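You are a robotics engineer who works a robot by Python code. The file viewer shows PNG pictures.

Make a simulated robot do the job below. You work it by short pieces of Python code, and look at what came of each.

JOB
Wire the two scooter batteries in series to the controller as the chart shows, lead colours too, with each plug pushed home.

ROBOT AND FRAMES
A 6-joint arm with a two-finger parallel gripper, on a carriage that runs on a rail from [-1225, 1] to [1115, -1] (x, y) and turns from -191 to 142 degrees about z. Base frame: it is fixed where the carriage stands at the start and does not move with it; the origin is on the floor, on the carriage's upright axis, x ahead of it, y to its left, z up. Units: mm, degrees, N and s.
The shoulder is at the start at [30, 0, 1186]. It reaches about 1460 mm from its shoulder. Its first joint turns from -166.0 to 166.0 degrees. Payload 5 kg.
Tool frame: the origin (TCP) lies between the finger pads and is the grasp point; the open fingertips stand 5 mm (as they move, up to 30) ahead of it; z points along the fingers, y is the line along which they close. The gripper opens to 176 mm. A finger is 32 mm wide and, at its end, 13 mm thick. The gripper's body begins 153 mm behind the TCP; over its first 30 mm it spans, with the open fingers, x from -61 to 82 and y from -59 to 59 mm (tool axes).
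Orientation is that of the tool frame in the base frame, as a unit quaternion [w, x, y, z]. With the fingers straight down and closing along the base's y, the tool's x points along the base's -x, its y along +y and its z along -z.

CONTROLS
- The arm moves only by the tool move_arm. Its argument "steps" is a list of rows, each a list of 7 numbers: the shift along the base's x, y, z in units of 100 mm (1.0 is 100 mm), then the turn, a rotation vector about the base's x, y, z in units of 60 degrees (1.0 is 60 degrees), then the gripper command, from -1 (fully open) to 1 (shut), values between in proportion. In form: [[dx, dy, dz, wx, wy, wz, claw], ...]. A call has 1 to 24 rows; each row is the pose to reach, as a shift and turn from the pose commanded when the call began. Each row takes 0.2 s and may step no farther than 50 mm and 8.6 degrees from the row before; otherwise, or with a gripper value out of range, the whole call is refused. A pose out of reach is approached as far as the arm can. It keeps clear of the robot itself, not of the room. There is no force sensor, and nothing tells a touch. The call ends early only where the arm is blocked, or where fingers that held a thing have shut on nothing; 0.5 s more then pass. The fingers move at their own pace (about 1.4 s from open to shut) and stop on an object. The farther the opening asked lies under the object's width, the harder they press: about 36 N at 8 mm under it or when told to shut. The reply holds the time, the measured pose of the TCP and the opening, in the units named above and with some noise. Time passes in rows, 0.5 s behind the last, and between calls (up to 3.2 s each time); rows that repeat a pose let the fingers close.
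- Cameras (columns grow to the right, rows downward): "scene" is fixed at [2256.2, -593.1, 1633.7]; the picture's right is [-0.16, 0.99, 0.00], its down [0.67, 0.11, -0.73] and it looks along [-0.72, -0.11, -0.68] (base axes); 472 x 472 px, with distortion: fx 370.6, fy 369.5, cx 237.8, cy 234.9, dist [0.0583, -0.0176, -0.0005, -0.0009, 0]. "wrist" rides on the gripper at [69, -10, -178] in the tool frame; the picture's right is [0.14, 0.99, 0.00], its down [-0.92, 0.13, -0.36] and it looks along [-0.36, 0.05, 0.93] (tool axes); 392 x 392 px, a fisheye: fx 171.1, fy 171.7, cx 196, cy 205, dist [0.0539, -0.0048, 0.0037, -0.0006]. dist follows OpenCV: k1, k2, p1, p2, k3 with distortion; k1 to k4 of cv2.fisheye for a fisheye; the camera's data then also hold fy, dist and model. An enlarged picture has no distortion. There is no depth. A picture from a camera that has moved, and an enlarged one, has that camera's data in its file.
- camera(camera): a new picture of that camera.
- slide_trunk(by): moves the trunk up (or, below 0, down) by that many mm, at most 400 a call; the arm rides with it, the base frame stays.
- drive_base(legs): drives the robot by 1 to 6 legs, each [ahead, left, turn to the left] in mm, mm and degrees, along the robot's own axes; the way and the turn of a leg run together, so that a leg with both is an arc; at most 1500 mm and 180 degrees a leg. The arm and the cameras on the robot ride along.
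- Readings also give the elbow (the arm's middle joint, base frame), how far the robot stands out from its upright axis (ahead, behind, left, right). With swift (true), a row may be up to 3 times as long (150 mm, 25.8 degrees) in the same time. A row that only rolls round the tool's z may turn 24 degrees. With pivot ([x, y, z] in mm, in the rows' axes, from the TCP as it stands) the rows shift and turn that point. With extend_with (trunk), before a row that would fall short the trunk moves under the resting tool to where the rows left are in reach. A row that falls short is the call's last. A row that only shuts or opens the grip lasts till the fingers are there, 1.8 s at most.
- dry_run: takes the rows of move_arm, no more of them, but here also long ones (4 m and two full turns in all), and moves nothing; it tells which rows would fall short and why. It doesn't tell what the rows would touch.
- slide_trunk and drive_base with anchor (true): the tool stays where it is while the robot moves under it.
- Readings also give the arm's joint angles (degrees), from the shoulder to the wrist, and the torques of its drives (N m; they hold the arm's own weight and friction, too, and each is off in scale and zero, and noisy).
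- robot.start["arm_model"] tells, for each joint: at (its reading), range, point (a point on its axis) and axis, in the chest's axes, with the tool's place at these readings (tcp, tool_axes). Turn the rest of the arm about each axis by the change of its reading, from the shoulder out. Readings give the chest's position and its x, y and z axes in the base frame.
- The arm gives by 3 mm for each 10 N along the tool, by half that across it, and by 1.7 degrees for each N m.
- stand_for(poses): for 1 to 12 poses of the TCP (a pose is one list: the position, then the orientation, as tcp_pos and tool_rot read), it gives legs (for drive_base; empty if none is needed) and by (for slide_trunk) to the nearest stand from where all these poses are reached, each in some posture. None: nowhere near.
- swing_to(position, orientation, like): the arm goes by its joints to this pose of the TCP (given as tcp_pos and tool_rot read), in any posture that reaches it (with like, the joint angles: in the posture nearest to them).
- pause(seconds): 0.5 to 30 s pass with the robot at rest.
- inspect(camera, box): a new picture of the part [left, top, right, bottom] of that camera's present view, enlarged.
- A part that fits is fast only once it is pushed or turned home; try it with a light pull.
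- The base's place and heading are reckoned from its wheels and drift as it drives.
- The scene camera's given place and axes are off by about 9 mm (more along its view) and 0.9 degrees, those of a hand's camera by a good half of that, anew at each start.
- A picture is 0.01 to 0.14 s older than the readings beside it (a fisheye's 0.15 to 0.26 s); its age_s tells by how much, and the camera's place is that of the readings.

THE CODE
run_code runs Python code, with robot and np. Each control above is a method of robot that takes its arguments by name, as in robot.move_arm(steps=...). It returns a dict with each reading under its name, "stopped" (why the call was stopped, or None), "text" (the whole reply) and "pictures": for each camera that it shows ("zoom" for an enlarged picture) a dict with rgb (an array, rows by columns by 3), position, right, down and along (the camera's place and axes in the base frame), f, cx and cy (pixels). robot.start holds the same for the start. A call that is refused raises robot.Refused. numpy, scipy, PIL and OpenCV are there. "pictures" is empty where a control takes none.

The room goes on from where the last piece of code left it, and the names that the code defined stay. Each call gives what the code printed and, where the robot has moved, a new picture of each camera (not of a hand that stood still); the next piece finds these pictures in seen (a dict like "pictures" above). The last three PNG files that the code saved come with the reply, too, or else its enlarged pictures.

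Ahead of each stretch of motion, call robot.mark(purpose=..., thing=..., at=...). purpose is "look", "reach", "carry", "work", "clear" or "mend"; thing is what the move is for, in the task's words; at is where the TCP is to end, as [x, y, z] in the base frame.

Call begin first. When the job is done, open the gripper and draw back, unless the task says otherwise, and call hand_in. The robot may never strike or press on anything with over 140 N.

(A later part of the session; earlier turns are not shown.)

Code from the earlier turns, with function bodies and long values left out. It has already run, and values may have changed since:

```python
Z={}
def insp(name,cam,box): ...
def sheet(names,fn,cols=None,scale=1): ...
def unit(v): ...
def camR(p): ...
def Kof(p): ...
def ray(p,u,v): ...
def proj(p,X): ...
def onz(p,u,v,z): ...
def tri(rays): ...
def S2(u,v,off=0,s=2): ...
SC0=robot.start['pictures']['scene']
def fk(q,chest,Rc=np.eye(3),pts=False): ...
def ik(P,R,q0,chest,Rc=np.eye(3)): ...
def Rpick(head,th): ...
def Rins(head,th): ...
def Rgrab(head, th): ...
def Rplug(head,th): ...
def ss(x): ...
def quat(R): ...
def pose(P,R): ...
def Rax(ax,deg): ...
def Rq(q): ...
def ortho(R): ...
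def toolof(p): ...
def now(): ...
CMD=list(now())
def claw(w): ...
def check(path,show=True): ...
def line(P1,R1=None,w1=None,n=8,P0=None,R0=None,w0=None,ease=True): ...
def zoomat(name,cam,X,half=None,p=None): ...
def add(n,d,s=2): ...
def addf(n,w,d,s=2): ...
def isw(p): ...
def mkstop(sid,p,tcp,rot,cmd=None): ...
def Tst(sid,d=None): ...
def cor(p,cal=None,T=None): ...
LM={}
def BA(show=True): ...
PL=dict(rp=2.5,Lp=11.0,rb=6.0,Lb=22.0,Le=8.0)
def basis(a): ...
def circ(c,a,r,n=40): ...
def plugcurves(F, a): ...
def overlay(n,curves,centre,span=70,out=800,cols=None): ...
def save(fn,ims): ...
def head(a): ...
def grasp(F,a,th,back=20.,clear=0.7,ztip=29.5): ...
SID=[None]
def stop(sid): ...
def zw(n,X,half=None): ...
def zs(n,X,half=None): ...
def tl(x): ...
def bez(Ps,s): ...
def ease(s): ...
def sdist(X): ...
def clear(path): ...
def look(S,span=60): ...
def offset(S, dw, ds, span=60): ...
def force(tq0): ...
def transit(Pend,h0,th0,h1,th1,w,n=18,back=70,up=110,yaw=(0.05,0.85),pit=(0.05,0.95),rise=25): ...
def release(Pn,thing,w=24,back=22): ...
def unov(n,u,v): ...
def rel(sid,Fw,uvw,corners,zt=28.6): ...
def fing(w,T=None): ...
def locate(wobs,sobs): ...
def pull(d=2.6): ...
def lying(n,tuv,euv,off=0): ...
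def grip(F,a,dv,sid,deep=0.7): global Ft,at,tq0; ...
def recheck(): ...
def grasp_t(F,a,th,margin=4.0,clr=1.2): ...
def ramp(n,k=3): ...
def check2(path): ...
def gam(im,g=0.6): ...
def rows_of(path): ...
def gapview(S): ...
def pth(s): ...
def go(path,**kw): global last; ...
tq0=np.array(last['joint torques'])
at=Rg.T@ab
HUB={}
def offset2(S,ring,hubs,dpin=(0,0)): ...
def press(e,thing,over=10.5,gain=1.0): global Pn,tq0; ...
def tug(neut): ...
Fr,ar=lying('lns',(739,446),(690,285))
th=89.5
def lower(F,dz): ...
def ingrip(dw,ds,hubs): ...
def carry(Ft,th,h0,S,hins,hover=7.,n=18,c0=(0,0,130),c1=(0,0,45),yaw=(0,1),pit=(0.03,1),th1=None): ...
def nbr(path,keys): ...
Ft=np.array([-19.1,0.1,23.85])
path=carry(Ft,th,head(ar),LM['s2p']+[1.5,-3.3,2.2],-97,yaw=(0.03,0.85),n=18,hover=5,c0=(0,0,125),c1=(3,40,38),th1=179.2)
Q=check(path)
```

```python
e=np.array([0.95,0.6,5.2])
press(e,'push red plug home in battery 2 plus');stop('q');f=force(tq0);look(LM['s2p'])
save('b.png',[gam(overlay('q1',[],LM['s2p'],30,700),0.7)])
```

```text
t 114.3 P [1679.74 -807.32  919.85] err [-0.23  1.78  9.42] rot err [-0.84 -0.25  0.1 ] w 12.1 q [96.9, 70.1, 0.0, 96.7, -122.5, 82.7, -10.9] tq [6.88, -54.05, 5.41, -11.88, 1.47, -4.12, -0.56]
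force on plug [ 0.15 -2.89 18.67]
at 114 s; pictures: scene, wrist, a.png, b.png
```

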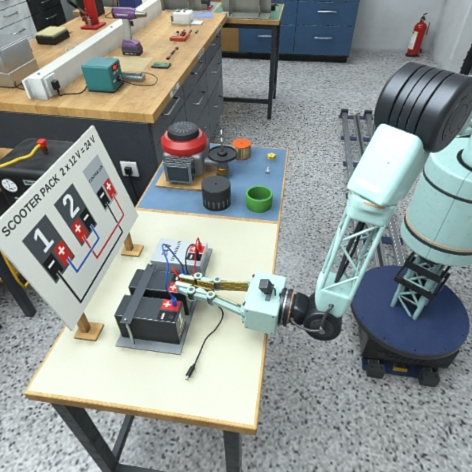

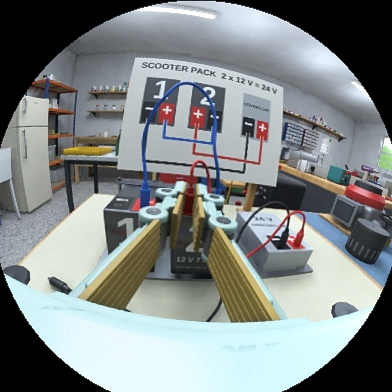

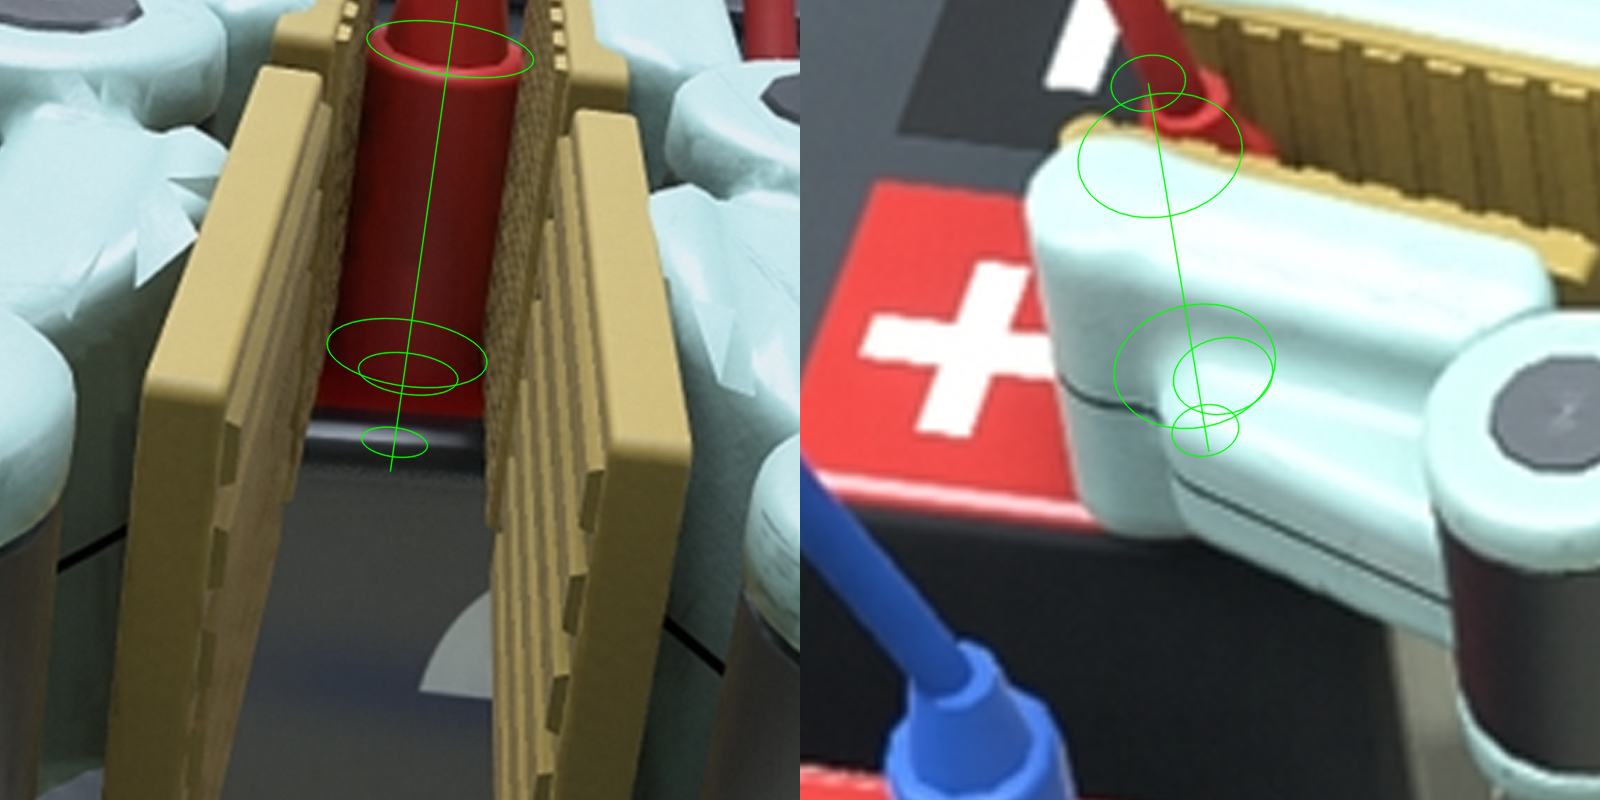

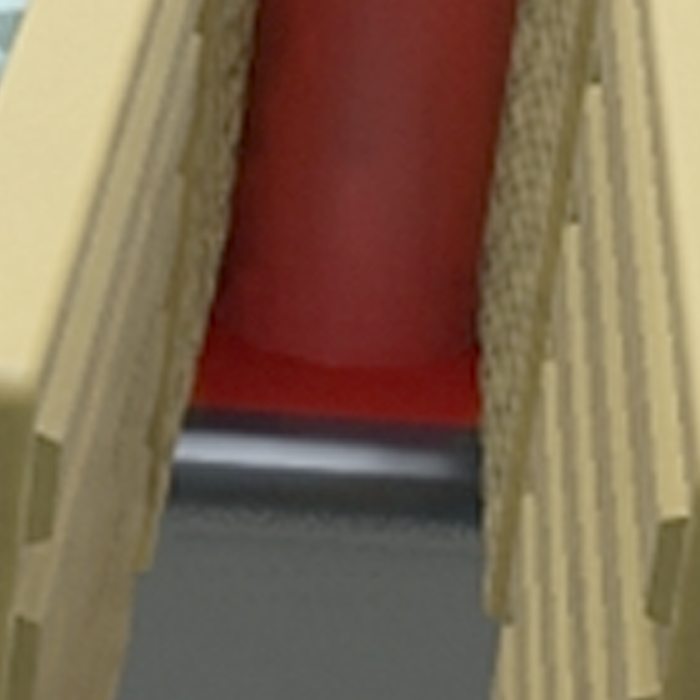

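```python
neut=-0.2;tug(neut);stop('r');f=force(tq0);look(LM['s2p'])
save('a.png',[gam(overlay(n,[],LM['s2p'],30,700),0.7) for n in ('q1','r1')])
zs('ns',[1820,-770,810]);zw('k',[1850,-770,806]);sheet(['rns','rk'],'b.png',2,2)
```

```text
t 115.3 P [1679.83 -807.5   919.39] err [-0.13  1.59 -1.24] rot err [ 0.36 -0.07  0.04] w 12.1 q [96.9, 69.3, 0.0, 97.2, -122.3, 81.5, -11.3] tq [6.58, -80.87, 4.46, -24.55, 0.32, 3.69, -0.53]
force on plug [ 0.98  0.68 -3.94]
at 115 s; pictures: scene, wrist, a.png, b.png
```

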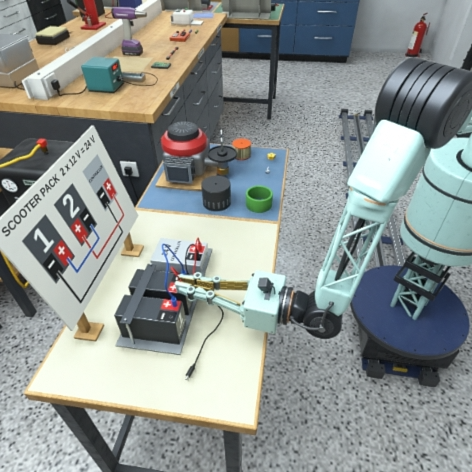

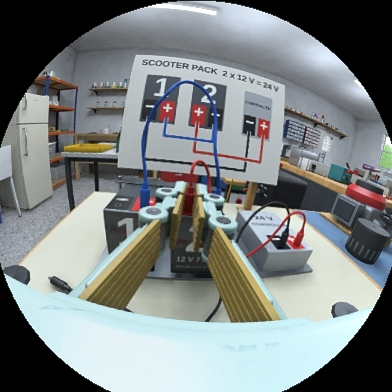

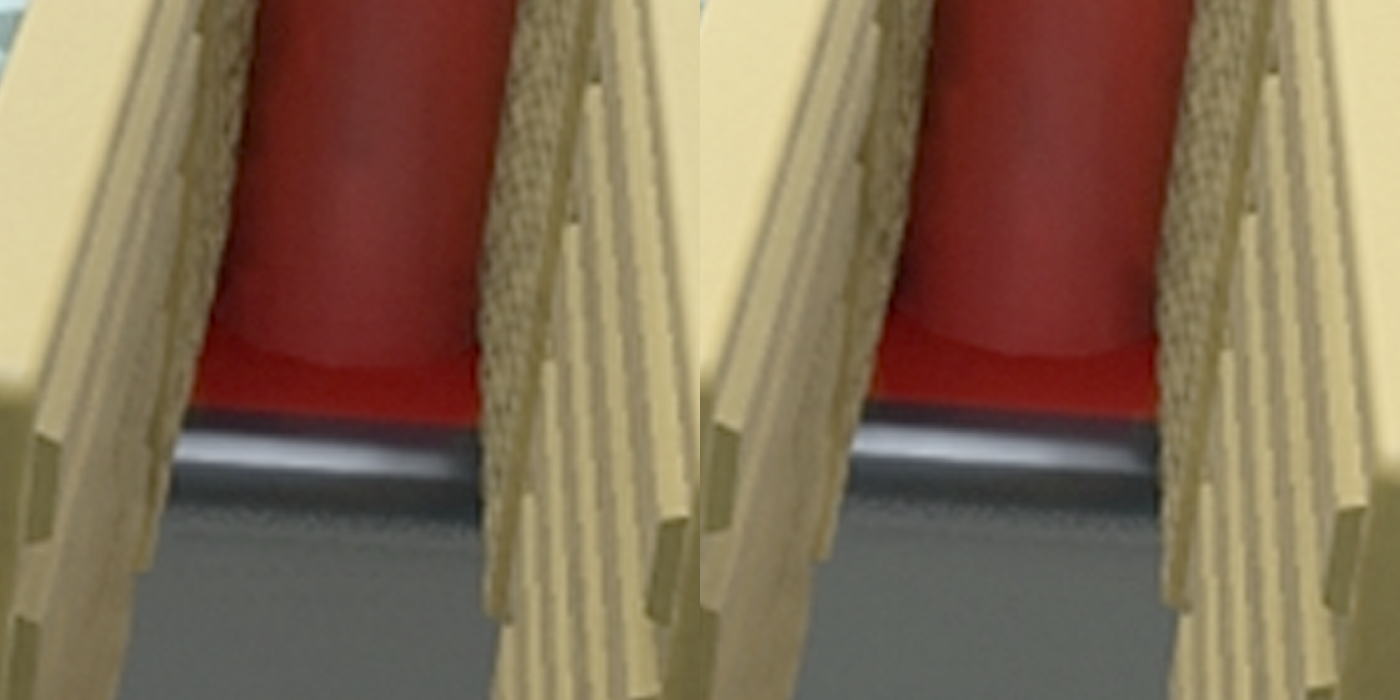

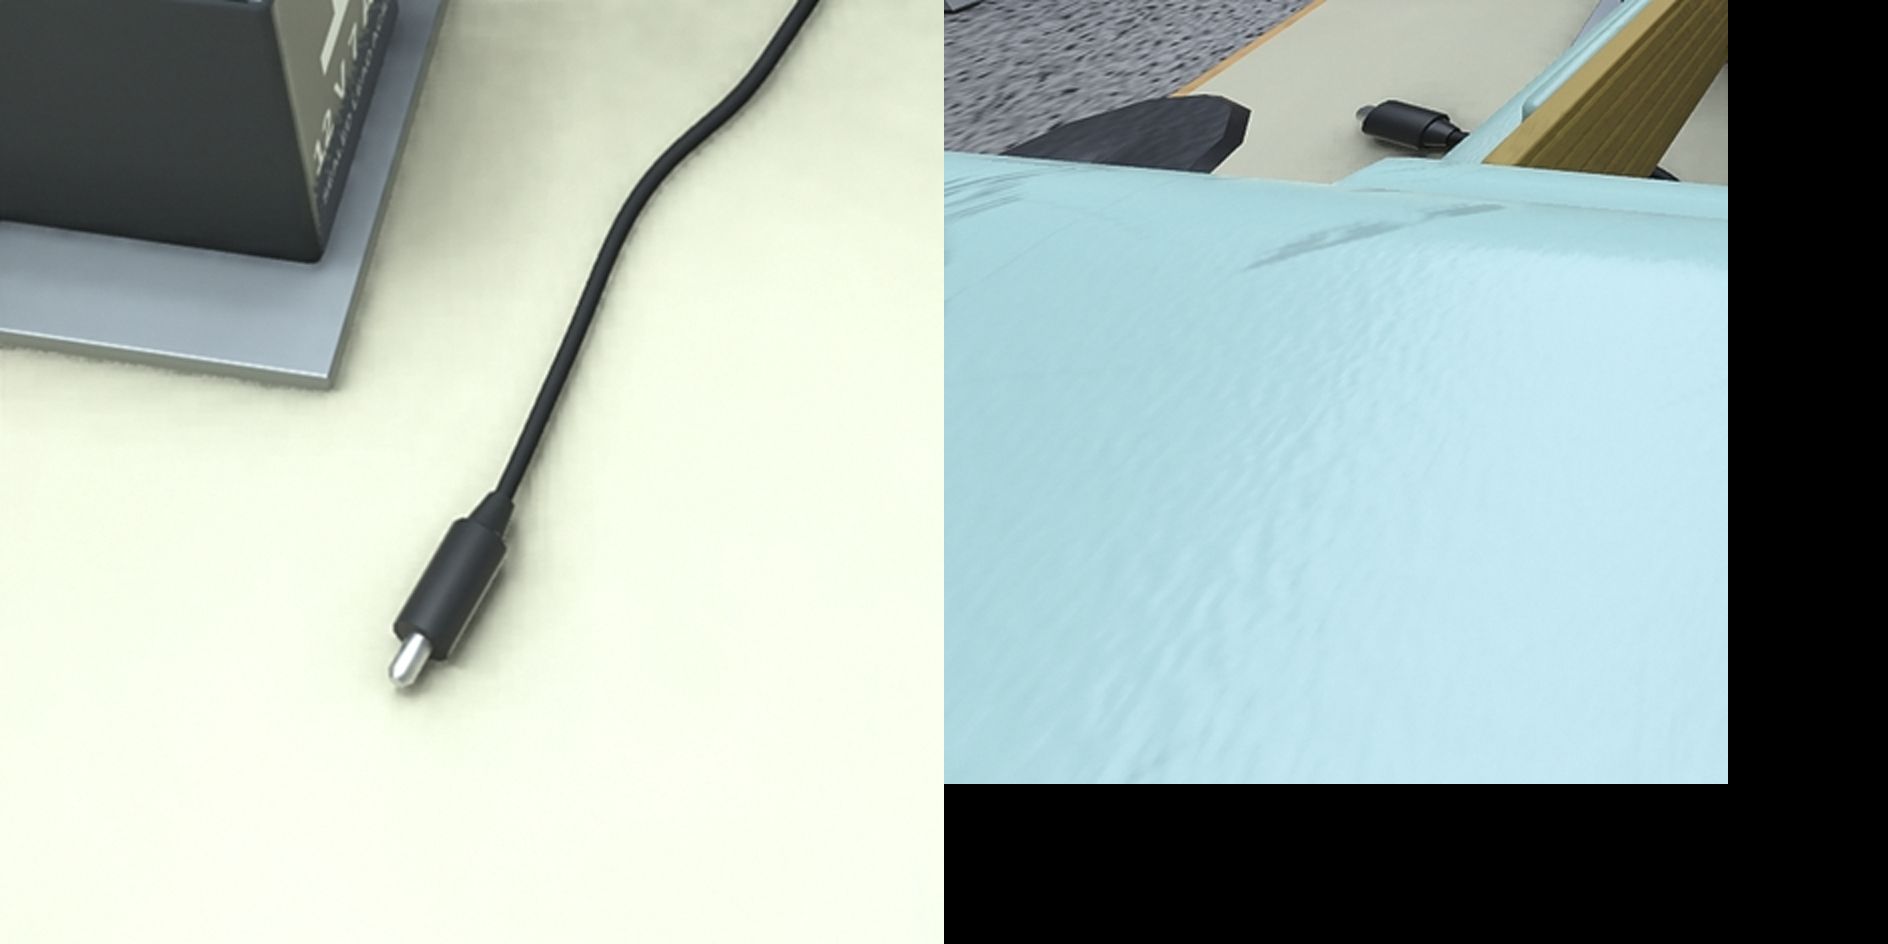

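```python
release(Pn+[0,0,-3.0],'red lead plug in battery 2 plus',w=19,back=26);stop('s')
save('a.png',[gapview(LM['s2p'])])
zs('ns',[1820,-770,810]);zs('b',[1640,-810,880])
Fk,ak=lying('sns',(403,674),(502,502));Fk=lower(Fk,-0.7)+ak*0.3
save('b.png',[overlay('sns',plugcurves(Fk,ak),Fk-ak*10,60,600)]);sheet(['sb'],'c.png',1,2)
th=89.5;ZT=798.9;Pg,Rg=grasp(Fk,ak,th,back=20.8,clear=0.4)
path=transit(Pg+[2.7,-1.2,17],83,179.2,head(ak),th,24,n=20,back=70,rise=8,up=85,pit=(0,0.95),yaw=(0.05,0.97));Q=check(path);clear(path);nbr(path,['s2m','s1p'])
```

```text
t 117.0 P [1681.8  -781.35  921.77] err [-1.34  1.94 -2.16] rot err [ 0.33 -0.09  0.25] w 18.4 q [95.4, 68.7, 0.0, 99.7, -121.3, 82.7, -9.9] tq [4.09, -75.44, 4.93, -21.81, 0.39, 2.44, -0.45]
[1853.88 -772.64  805.6 ] -15.165457133761718 38.66213133235335
rows 20 step 15.0 9.1 qmin [  91.   63.    0.   26. -121.   61.  -59.    0.] qmax [105.  78.   0. 101.   0.  89. -10.   0.] dq [ 2.  3.  0.  9. 11.  7.  8.  0.] every row is in reach
clear fingers [12. 16. 20. 25. 29. 33. 35. 36. 33. 28. 23. 22. 26. 30. 35. 36. 34. 32. 23. 17.] body 74.0 wrist 135.0
to neighbour plugs [21. 26. 27. 28. 28. 29. 30. 34. 39. 45. 52. 60. 67. 73. 79. 80. 78. 76. 74. 75.]
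at 117 s; pictures: scene, wrist, a.png, b.png, c.png
```

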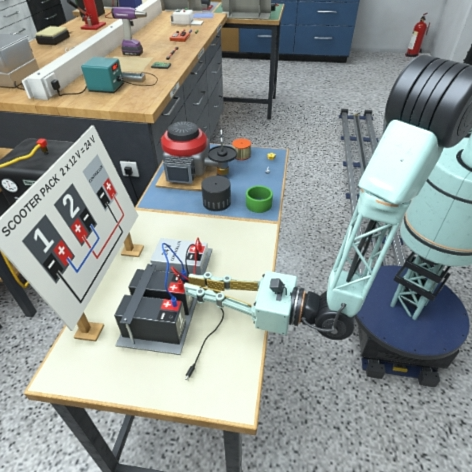

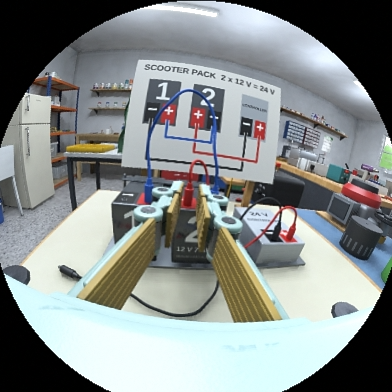

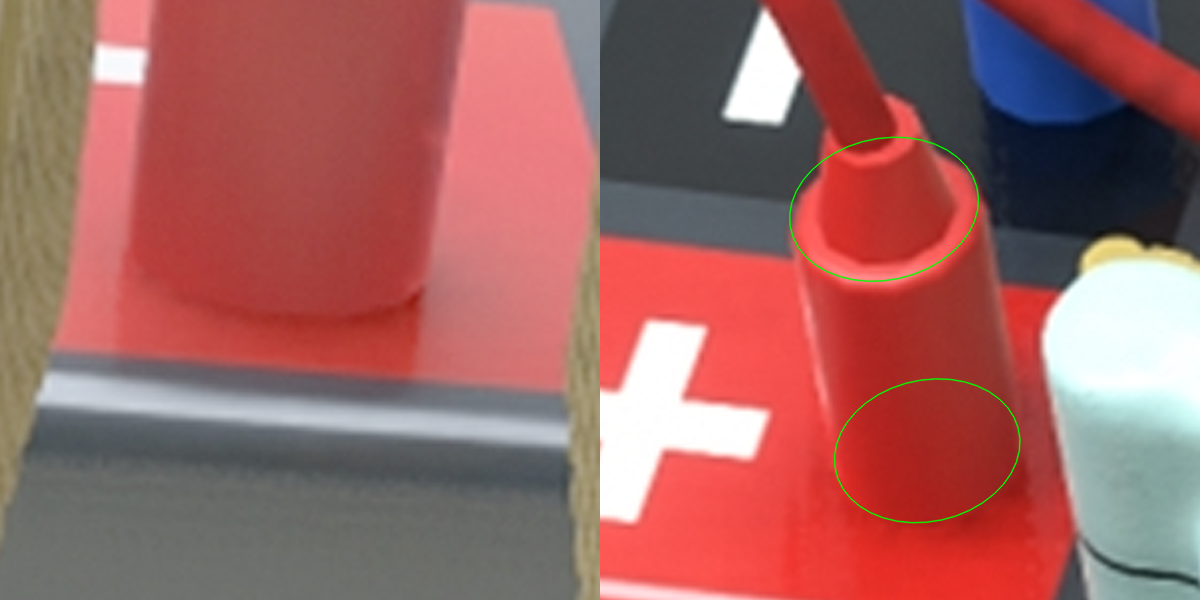

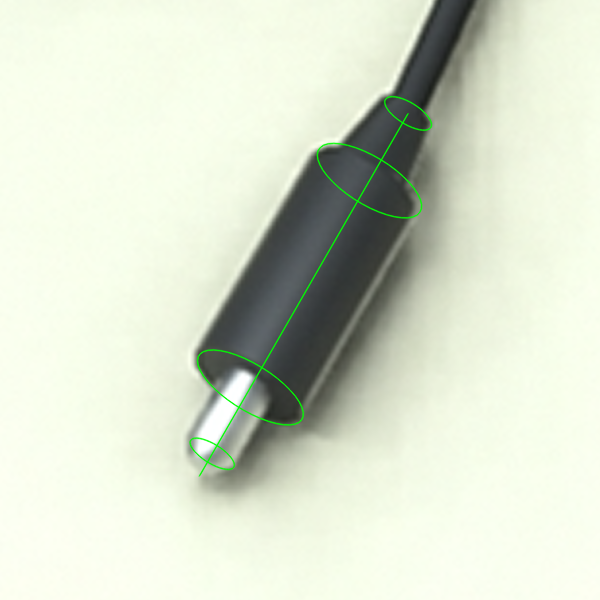

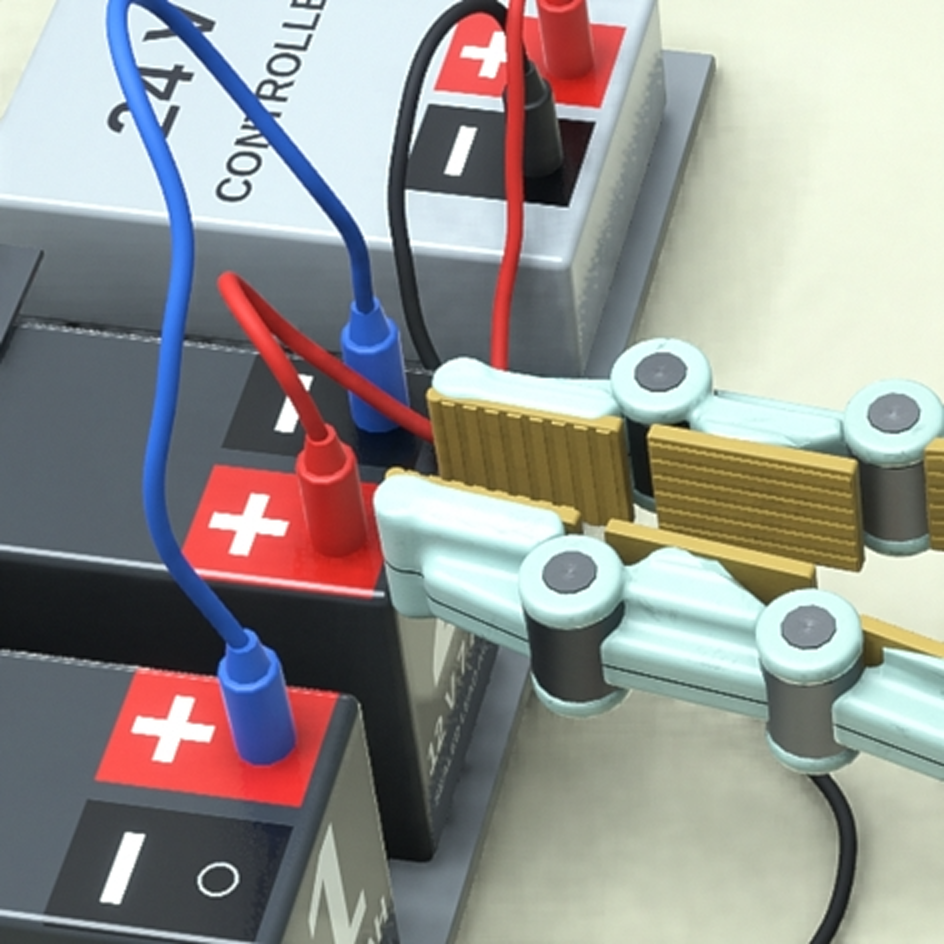

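```python
path=transit(Pg+[2.7,-1.2,17],83,179.2,head(ak),th,24,n=23,back=85,rise=12,up=85,pit=(0,0.82),yaw=(0.12,1.0));Q=check(path);clear(path);nbr(path,['s2m','s1p'])
rr=np.array(rows_of(path));mx=(np.linalg.norm(np.diff(rr[:,3:6],axis=0),axis=1)*60).max();print(mx)
if mx>8.55:
    ease=lambda s:0.7*s+0.3*ss(s)
    path=transit(Pg+[2.7,-1.2,17],83,179.2,head(ak),th,24,n=23,back=85,rise=12,up=85,pit=(0,0.82),yaw=(0.12,1.0));Q=check(path)
robot.mark(purpose='reach',thing='black lead, battery-end plug',at=Pg.tolist())
go(path);stop('t')
zw('1',tl([0,0,35]));zs('s',Fk);zw('2',(LM['s1m']+LM['m1'])/2);zs('b',[1630,-800,860])
save('a.png',[overlay(n,plugcurves(Fk,ak)+fing(24),Fk-ak*10,60,800) for n in ['t1','ts']])
save('b.png',[overlay('t2',[circ(LM[k],[0,0,1],3.7) for k in ('s1m','s1p')],(LM['s1m']+LM['m1'])/2,80,600)]);sheet(['tb'],'c.png',1,2)
```

```text
rows 23 step 12.9 8.7 qmin [  92.   59.    0.   45. -121.   59.  -63.    0.] qmax [105.  70.   0. 103.   0.  83. -10.   0.] dq [ 2.  2.  0.  7. 12.  5.  8.  0.] every row is in reach
clear fingers [12. 17. 23. 30. 35. 40. 44. 46. 43. 39. 34. 30. 26. 26. 28. 32. 32. 30. 32. 33. 29. 22. 17.] body 74.0 wrist 135.0
to neighbour plugs [21. 27. 30. 33. 34. 35. 37. 38. 41. 44. 48. 53. 59. 64. 70. 75. 75. 75. 76. 76. 76. 75. 75.]
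8.714461162473054
rows 23 step 11.7 7.8 qmin [  92.   59.    0.   45. -121.   59.  -63.    0.] qmax [105.  70.   0. 103.   0.  83. -10.   0.] dq [ 1.  2.  0.  6. 11.  5.  8.  0.] every row is in reach
t 122.0 P [1835.84 -768.68  844.65] err [-0.38 -0.11 -1.29] rot err [-0.08 -0.27  0.04] w 23.7 q [104.9, 70.1, 0.0, 48.7, 0.4, 60.5, -33.4] tq [3.95, -87.11, 4.95, -37.9, 1.07, 0.17, -0.47]
at 122 s; pictures: scene, wrist, a.png, b.png, c.png
```

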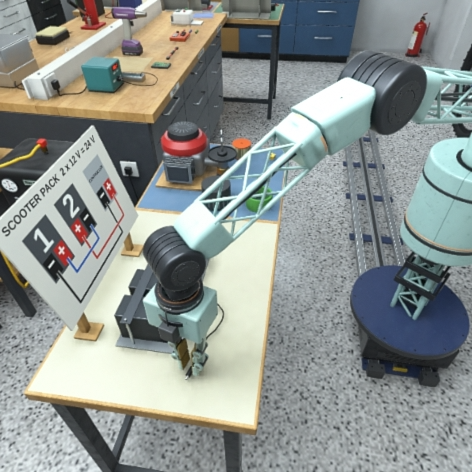

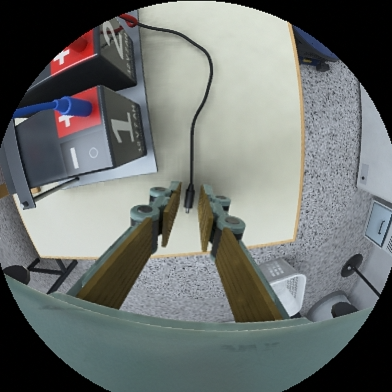

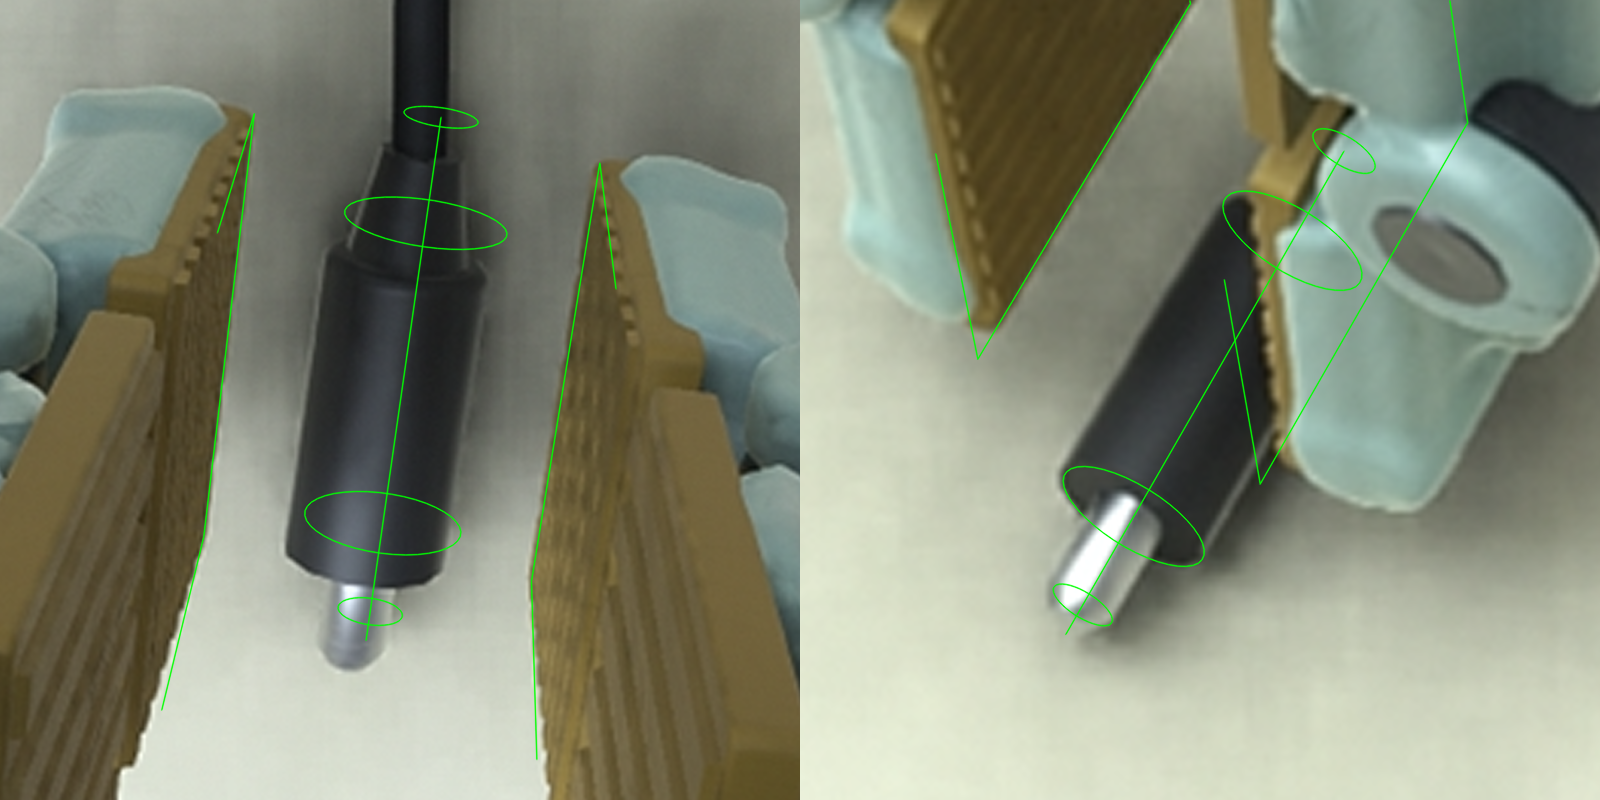

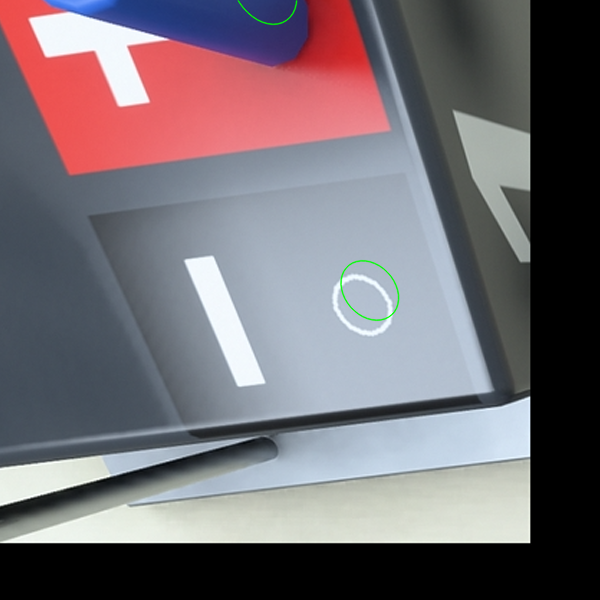

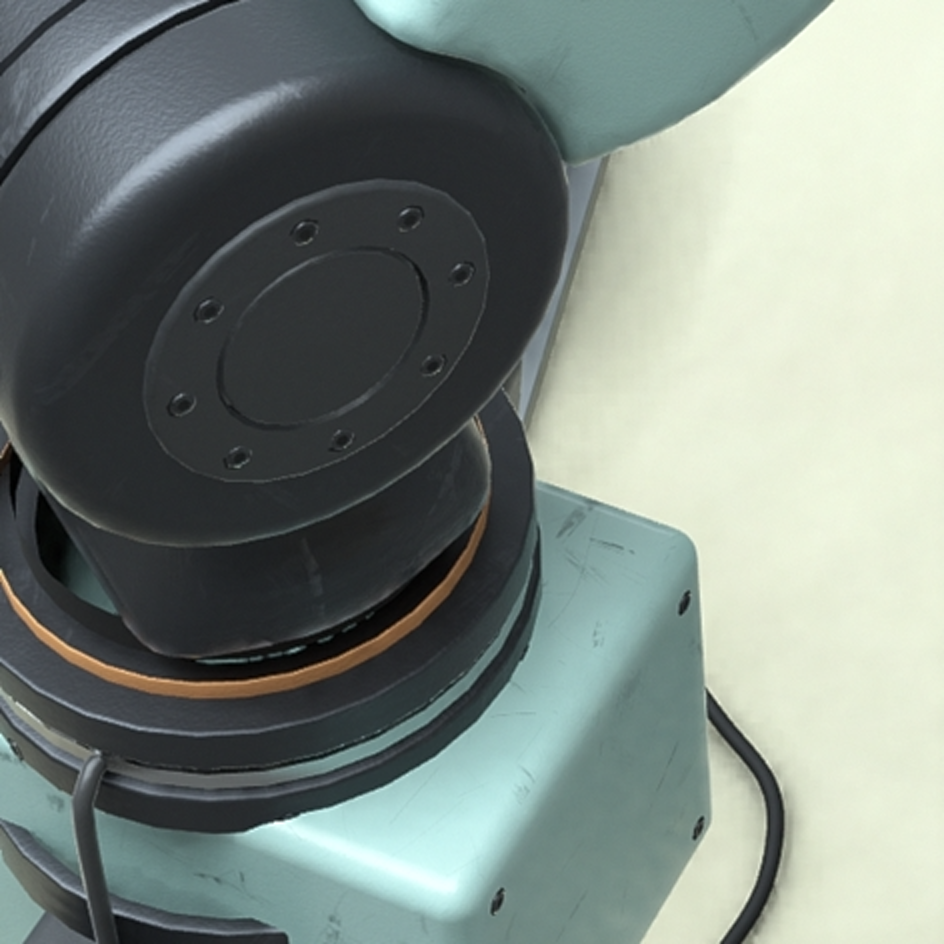

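```python
dv=locate([('t1',Fk+ak*7.5,(353,641)),('t2',LM['s1m'],(363,305)),('t2',LM['m1'],(225,321))],[('ts',np.array([-15.8,-12,29.5]),(192,333)),('ts',np.array([-15.8,12,29.5]),(476,458))])
grip(Fk,ak,dv,'u',0.8)
```

```text
d [-1.86  1.13 -0.42 -0.01  0.08  0.05] vs cmd [-1.6   0.61 -1.13] res 1.6
t 123.3 P [1834.73 -769.86  828.27] err [-0.39 -1.88 -1.  ] rot err [-0.13 -0.19  0.18] w 12.1 q [105.0, 70.9, 0.0, 49.0, 0.4, 59.5, -33.6] tq [4.6, -87.09, 4.45, -37.61, 0.95, 0.09, -0.48]
[-20.85   0.    23.42] [-1.   -0.    0.01]
force on plug [0.18 0.44 0.26]
at 123 s; pictures: scene, wrist, a.png
```

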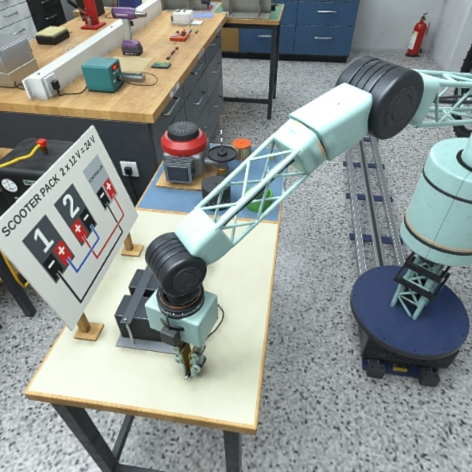

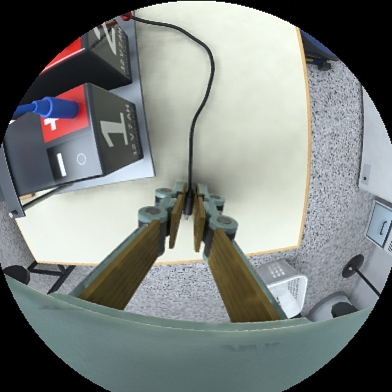

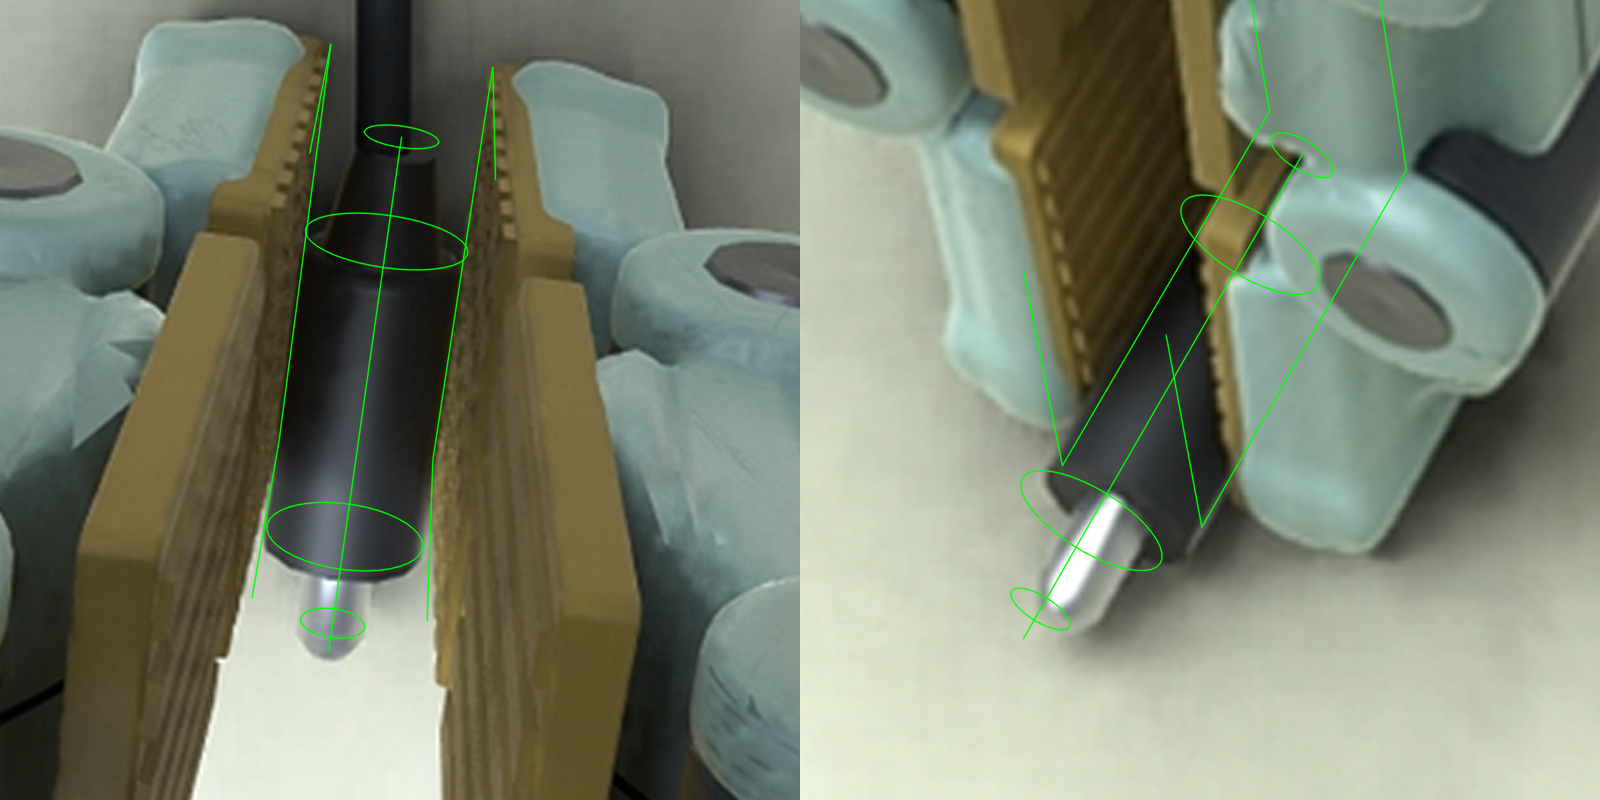

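```python
X=ingrip((-1,10),(28,-10),{'R':(586,301)})
Ft=np.array([X[0],0.1,X[2]])
ease=lambda s:0.55*s+0.45*ss(s)
path=carry(Ft,th,head(ak),LM['s1m']+[0.7,-3.7,2.0],-106,yaw=(0.02,0.85),pit=(0.1,1),n=21,hover=5,c0=(-5,15,130),c1=(8,25,42),th1=179.2);Q=check(path);clear(path);nbr(path,['s1p'])
print('tip clear',np.round([sdist(P+R@(Ft+at*10)) for P,R,w in path]))
rr=np.array(rows_of(path));mx=(np.linalg.norm(np.diff(rr[:,3:6],axis=0),axis=1)*60).max();print(mx)
assert np.abs(Q[:,4]).max()<158 and Q[:,5].min()>15 and Q[:,3].min()>25 and abs(Ft[2]-23.6)<1.3
robot.mark(purpose='carry',thing='black lead plug to battery 1 minus',at=path[-1][0].tolist())
go(path);stop('v');look(LM['s1m'])
```

```text
d [-2.25  3.02  0.48 -0.   -0.01  0.01] vs cmd [-3.06  0.62 -0.55] res 2.0
Ft [-22.13  -0.38  23.93] [np.float64(0.45637930739433785), np.float64(0.45637930739432353)]
rows 21 step 15.5 8.5 qmin [  92.   65.    0.   19. -106.   60.  -67.    0.] qmax [105.  79.   0.  82.   0.  93. -27.   0.] dq [ 1.  3.  0.  9. 10.  8.  7.  0.] every row is in reach
clear fingers [11. 24. 34. 34. 36. 31. 27. 28. 36. 43. 40. 39. 39. 39. 39. 38. 36. 33. 30. 26. 23.] body 80.0 wrist 107.0
to neighbour plugs [77. 77. 76. 78. 80. 76. 72. 69. 65. 55. 46. 38. 31. 25. 20. 16. 14. 12. 10.  9.  9.]
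tip clear [17. 30. 43. 56. 69. 81. 77. 70. 63. 56. 49. 43. 37. 32. 28. 24. 21. 18. 14. 10.  7.]
8.584161802236231
Traceback (most recent call last):
  File "code77", line 8, in <module>
    assert np.abs(Q[:,4]).max()<158 and Q[:,5].min()>15 and Q[:,3].min()>25 and abs(Ft[2]-23.6)<1.3
           ^^^^^^^^^^^^^^^^^^^^^^^^^^^^^^^^^^^^^^^^^^^^^^^^^^^^^^^^^^^^^^^^^^^^^^^^^^^^^^^^^^^^^^^^
AssertionError
at 123 s; pictures: scene, wrist
```

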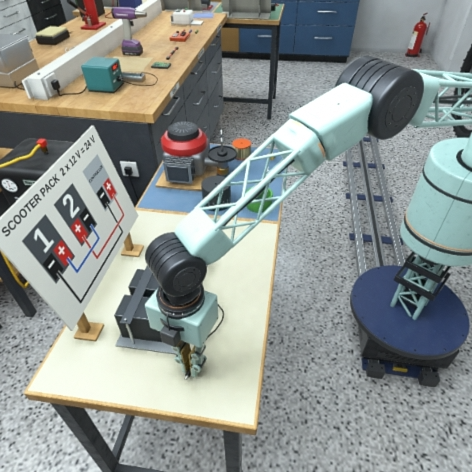

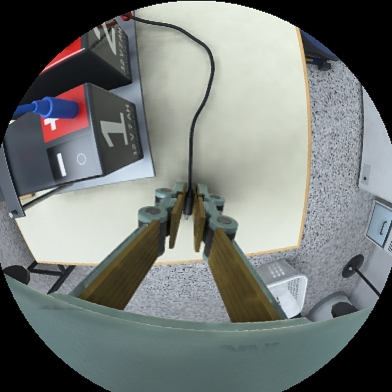

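```python
Ft=np.array([-22.0,0.1,23.8])
path=carry(Ft,th,head(ak),LM['s1m']+[0.7,-3.7,2.0],-104,yaw=(0.02,0.75),pit=(0.22,1),n=24,hover=5,c0=(-8,30,130),c1=(8,30,42),th1=179.2);Q=check(path);clear(path);nbr(path,['s1p'])
rr=np.array(rows_of(path));mx=(np.linalg.norm(np.diff(rr[:,3:6],axis=0),axis=1)*60).max();print(mx)
if mx>8.55:
    ease=lambda s:0.7*s+0.3*ss(s)
    path=carry(Ft,th,head(ak),LM['s1m']+[0.7,-3.7,2.0],-104,yaw=(0.02,0.75),pit=(0.22,1),n=24,hover=5,c0=(-8,30,130),c1=(8,30,42),th1=179.2);Q=check(path)
assert np.abs(Q[:,4]).max()<158 and Q[:,5].min()>15 and Q[:,3].min()>25
robot.mark(purpose='carry',thing='black lead plug to battery 1 minus',at=path[-1][0].tolist())
go(path);stop('v');look(LM['s1m'])
```

```text
rows 24 step 13.1 8.7 qmin [  92.   60.    0.   41. -109.   53.  -72.    0.] qmax [106.  72.   0.  84.   0.  80. -25.   0.] dq [ 2.  2.  0.  7. 13.  5.  9.  0.] every row is in reach
clear fingers [10. 20. 32. 34. 32. 33. 34. 30. 27. 30. 36. 42. 42. 40. 39. 38. 38. 37. 36. 34. 31. 28. 26. 23.] body 80.0 wrist 108.0
to neighbour plugs [77. 77. 77. 76. 76. 75. 76. 74. 71. 67. 58. 50. 42. 35. 30. 25. 21. 18. 15. 12. 11. 10. 10.  9.]
8.735217227596612
rows 24 step 12.8 8.1 qmin [  92.   60.    0.   41. -109.   54.  -72.    0.] qmax [106.  72.   0.  84.   0.  80. -25.   0.] dq [ 1.  2.  0.  7. 12.  6.  8.  0.] every row is in reach
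t 128.6 P [1770.16 -807.99  937.74] err [-0.43  1.39 -1.01] rot err [-0.1   0.01  0.02] w 12.1 q [91.8, 72.2, 0.0, 81.0, -108.8, 80.0, -25.2] tq [3.99, -82.94, 4.47, -28.58, -0.39, 2.36, -0.63]
at 129 s; pictures: scene, wrist, a.png, b.png
```

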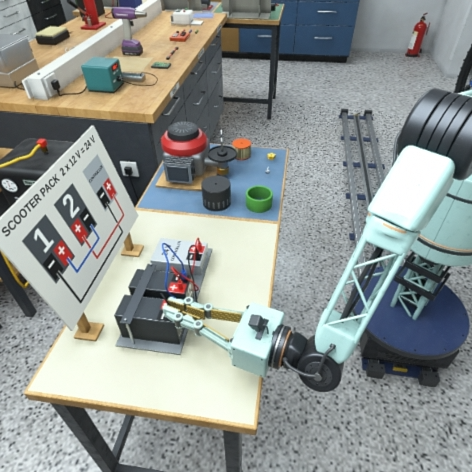

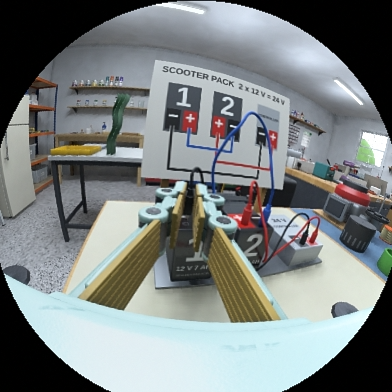

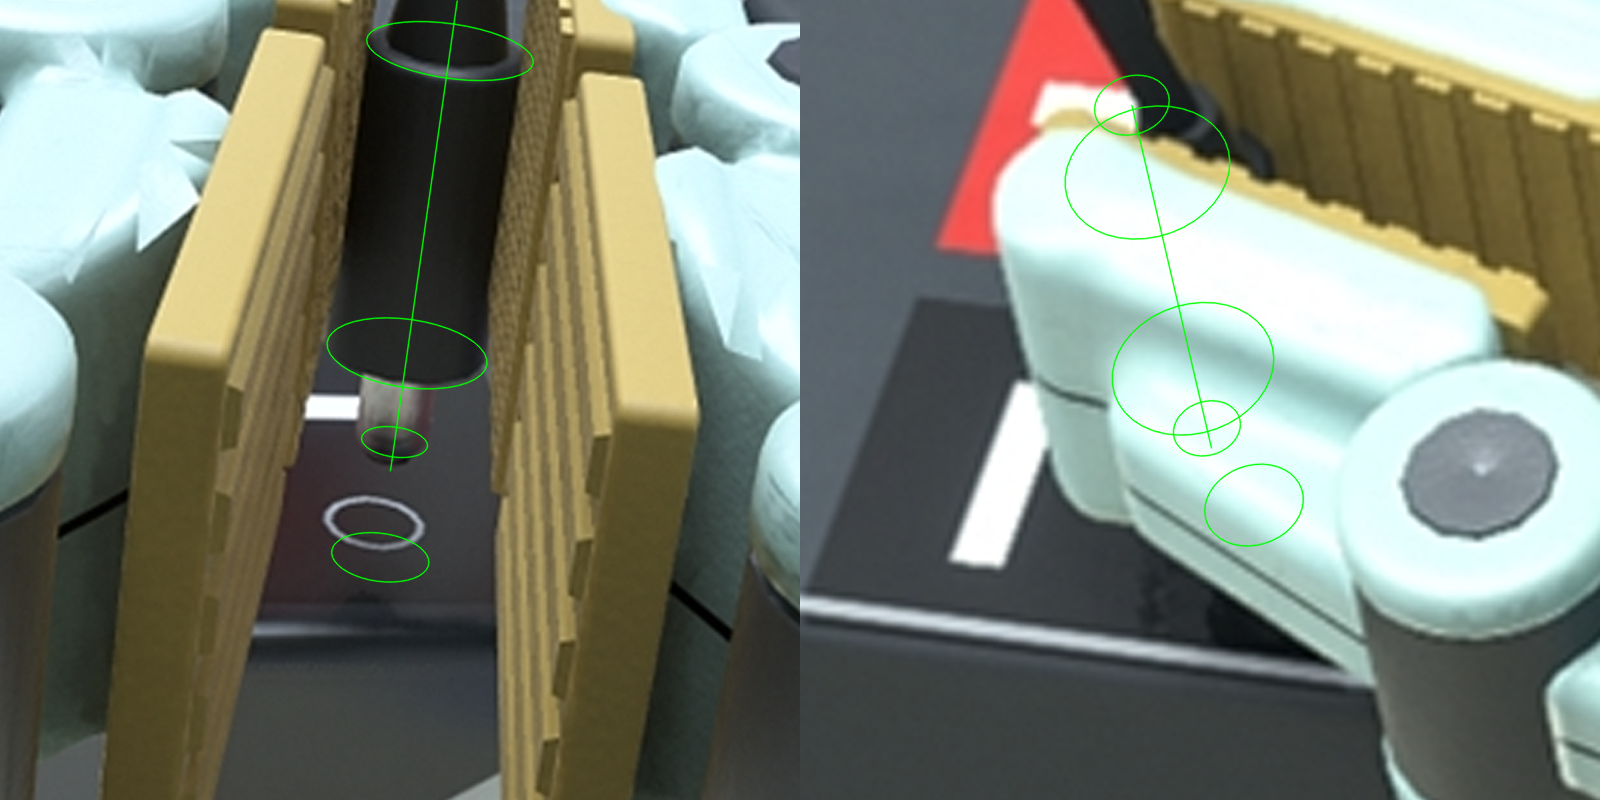

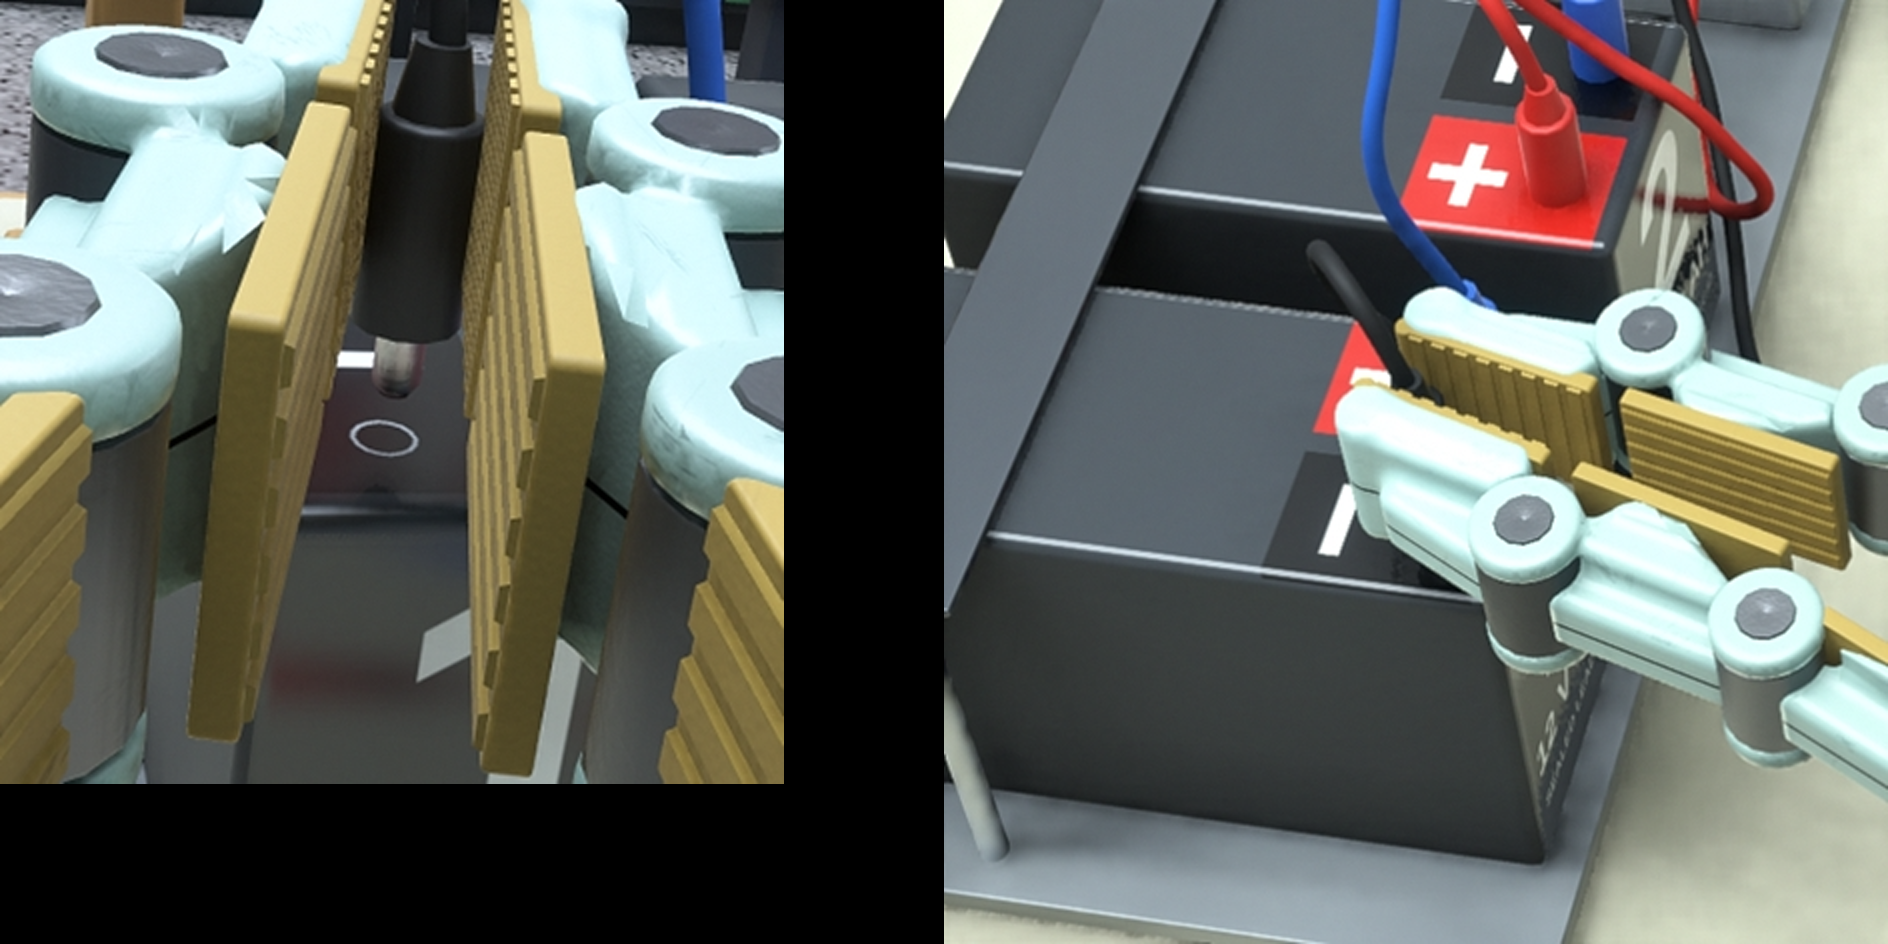

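```python
e1,dl=offset(LM['s1m'],(6,32),(48,14))
e2=offset2(LM['s1m'],(374,522),{'L':(1523,518),'R':(1647,328)},(0,-3))
```

```text
shift [ 0.16  3.67 -0.76] res px [-0.03  0.08 -0.3  -0.15] tip - socket [-0.38  1.    5.16] tool vs cmd [-1.1   4.71 -1.88] axis [  0.07   0.19 -57.3 ]
d [-0.25  2.78 -1.    0.03 -0.08  0.03] vs cmd [-1.51  3.81 -2.13] res 1.9
tip - socket [-0.74  0.12  4.89]
at 129 s; pictures: none, as the robot has not moved
```

```python
e=np.array([-0.6,0.5,5.0])
press(e,'push black plug home in battery 1 minus');stop('w');f=force(tq0);look(LM['s1m'])
save('b.png',[gam(overlay('w1',[],LM['s1m'],30,700),0.5)])
```

```text
t 130.4 P [1770.58 -808.39  922.39] err [-0.6   1.5   9.15] rot err [-1.03  0.12 -0.13] w 12.1 q [91.7, 74.1, 0.0, 79.5, -109.1, 81.0, -24.8] tq [2.77, -61.78, 5.62, -18.31, 1.71, -3.03, -0.55]
force on plug [-1.06 -2.26 16.78]
at 130 s; pictures: scene, wrist, a.png, b.png
```

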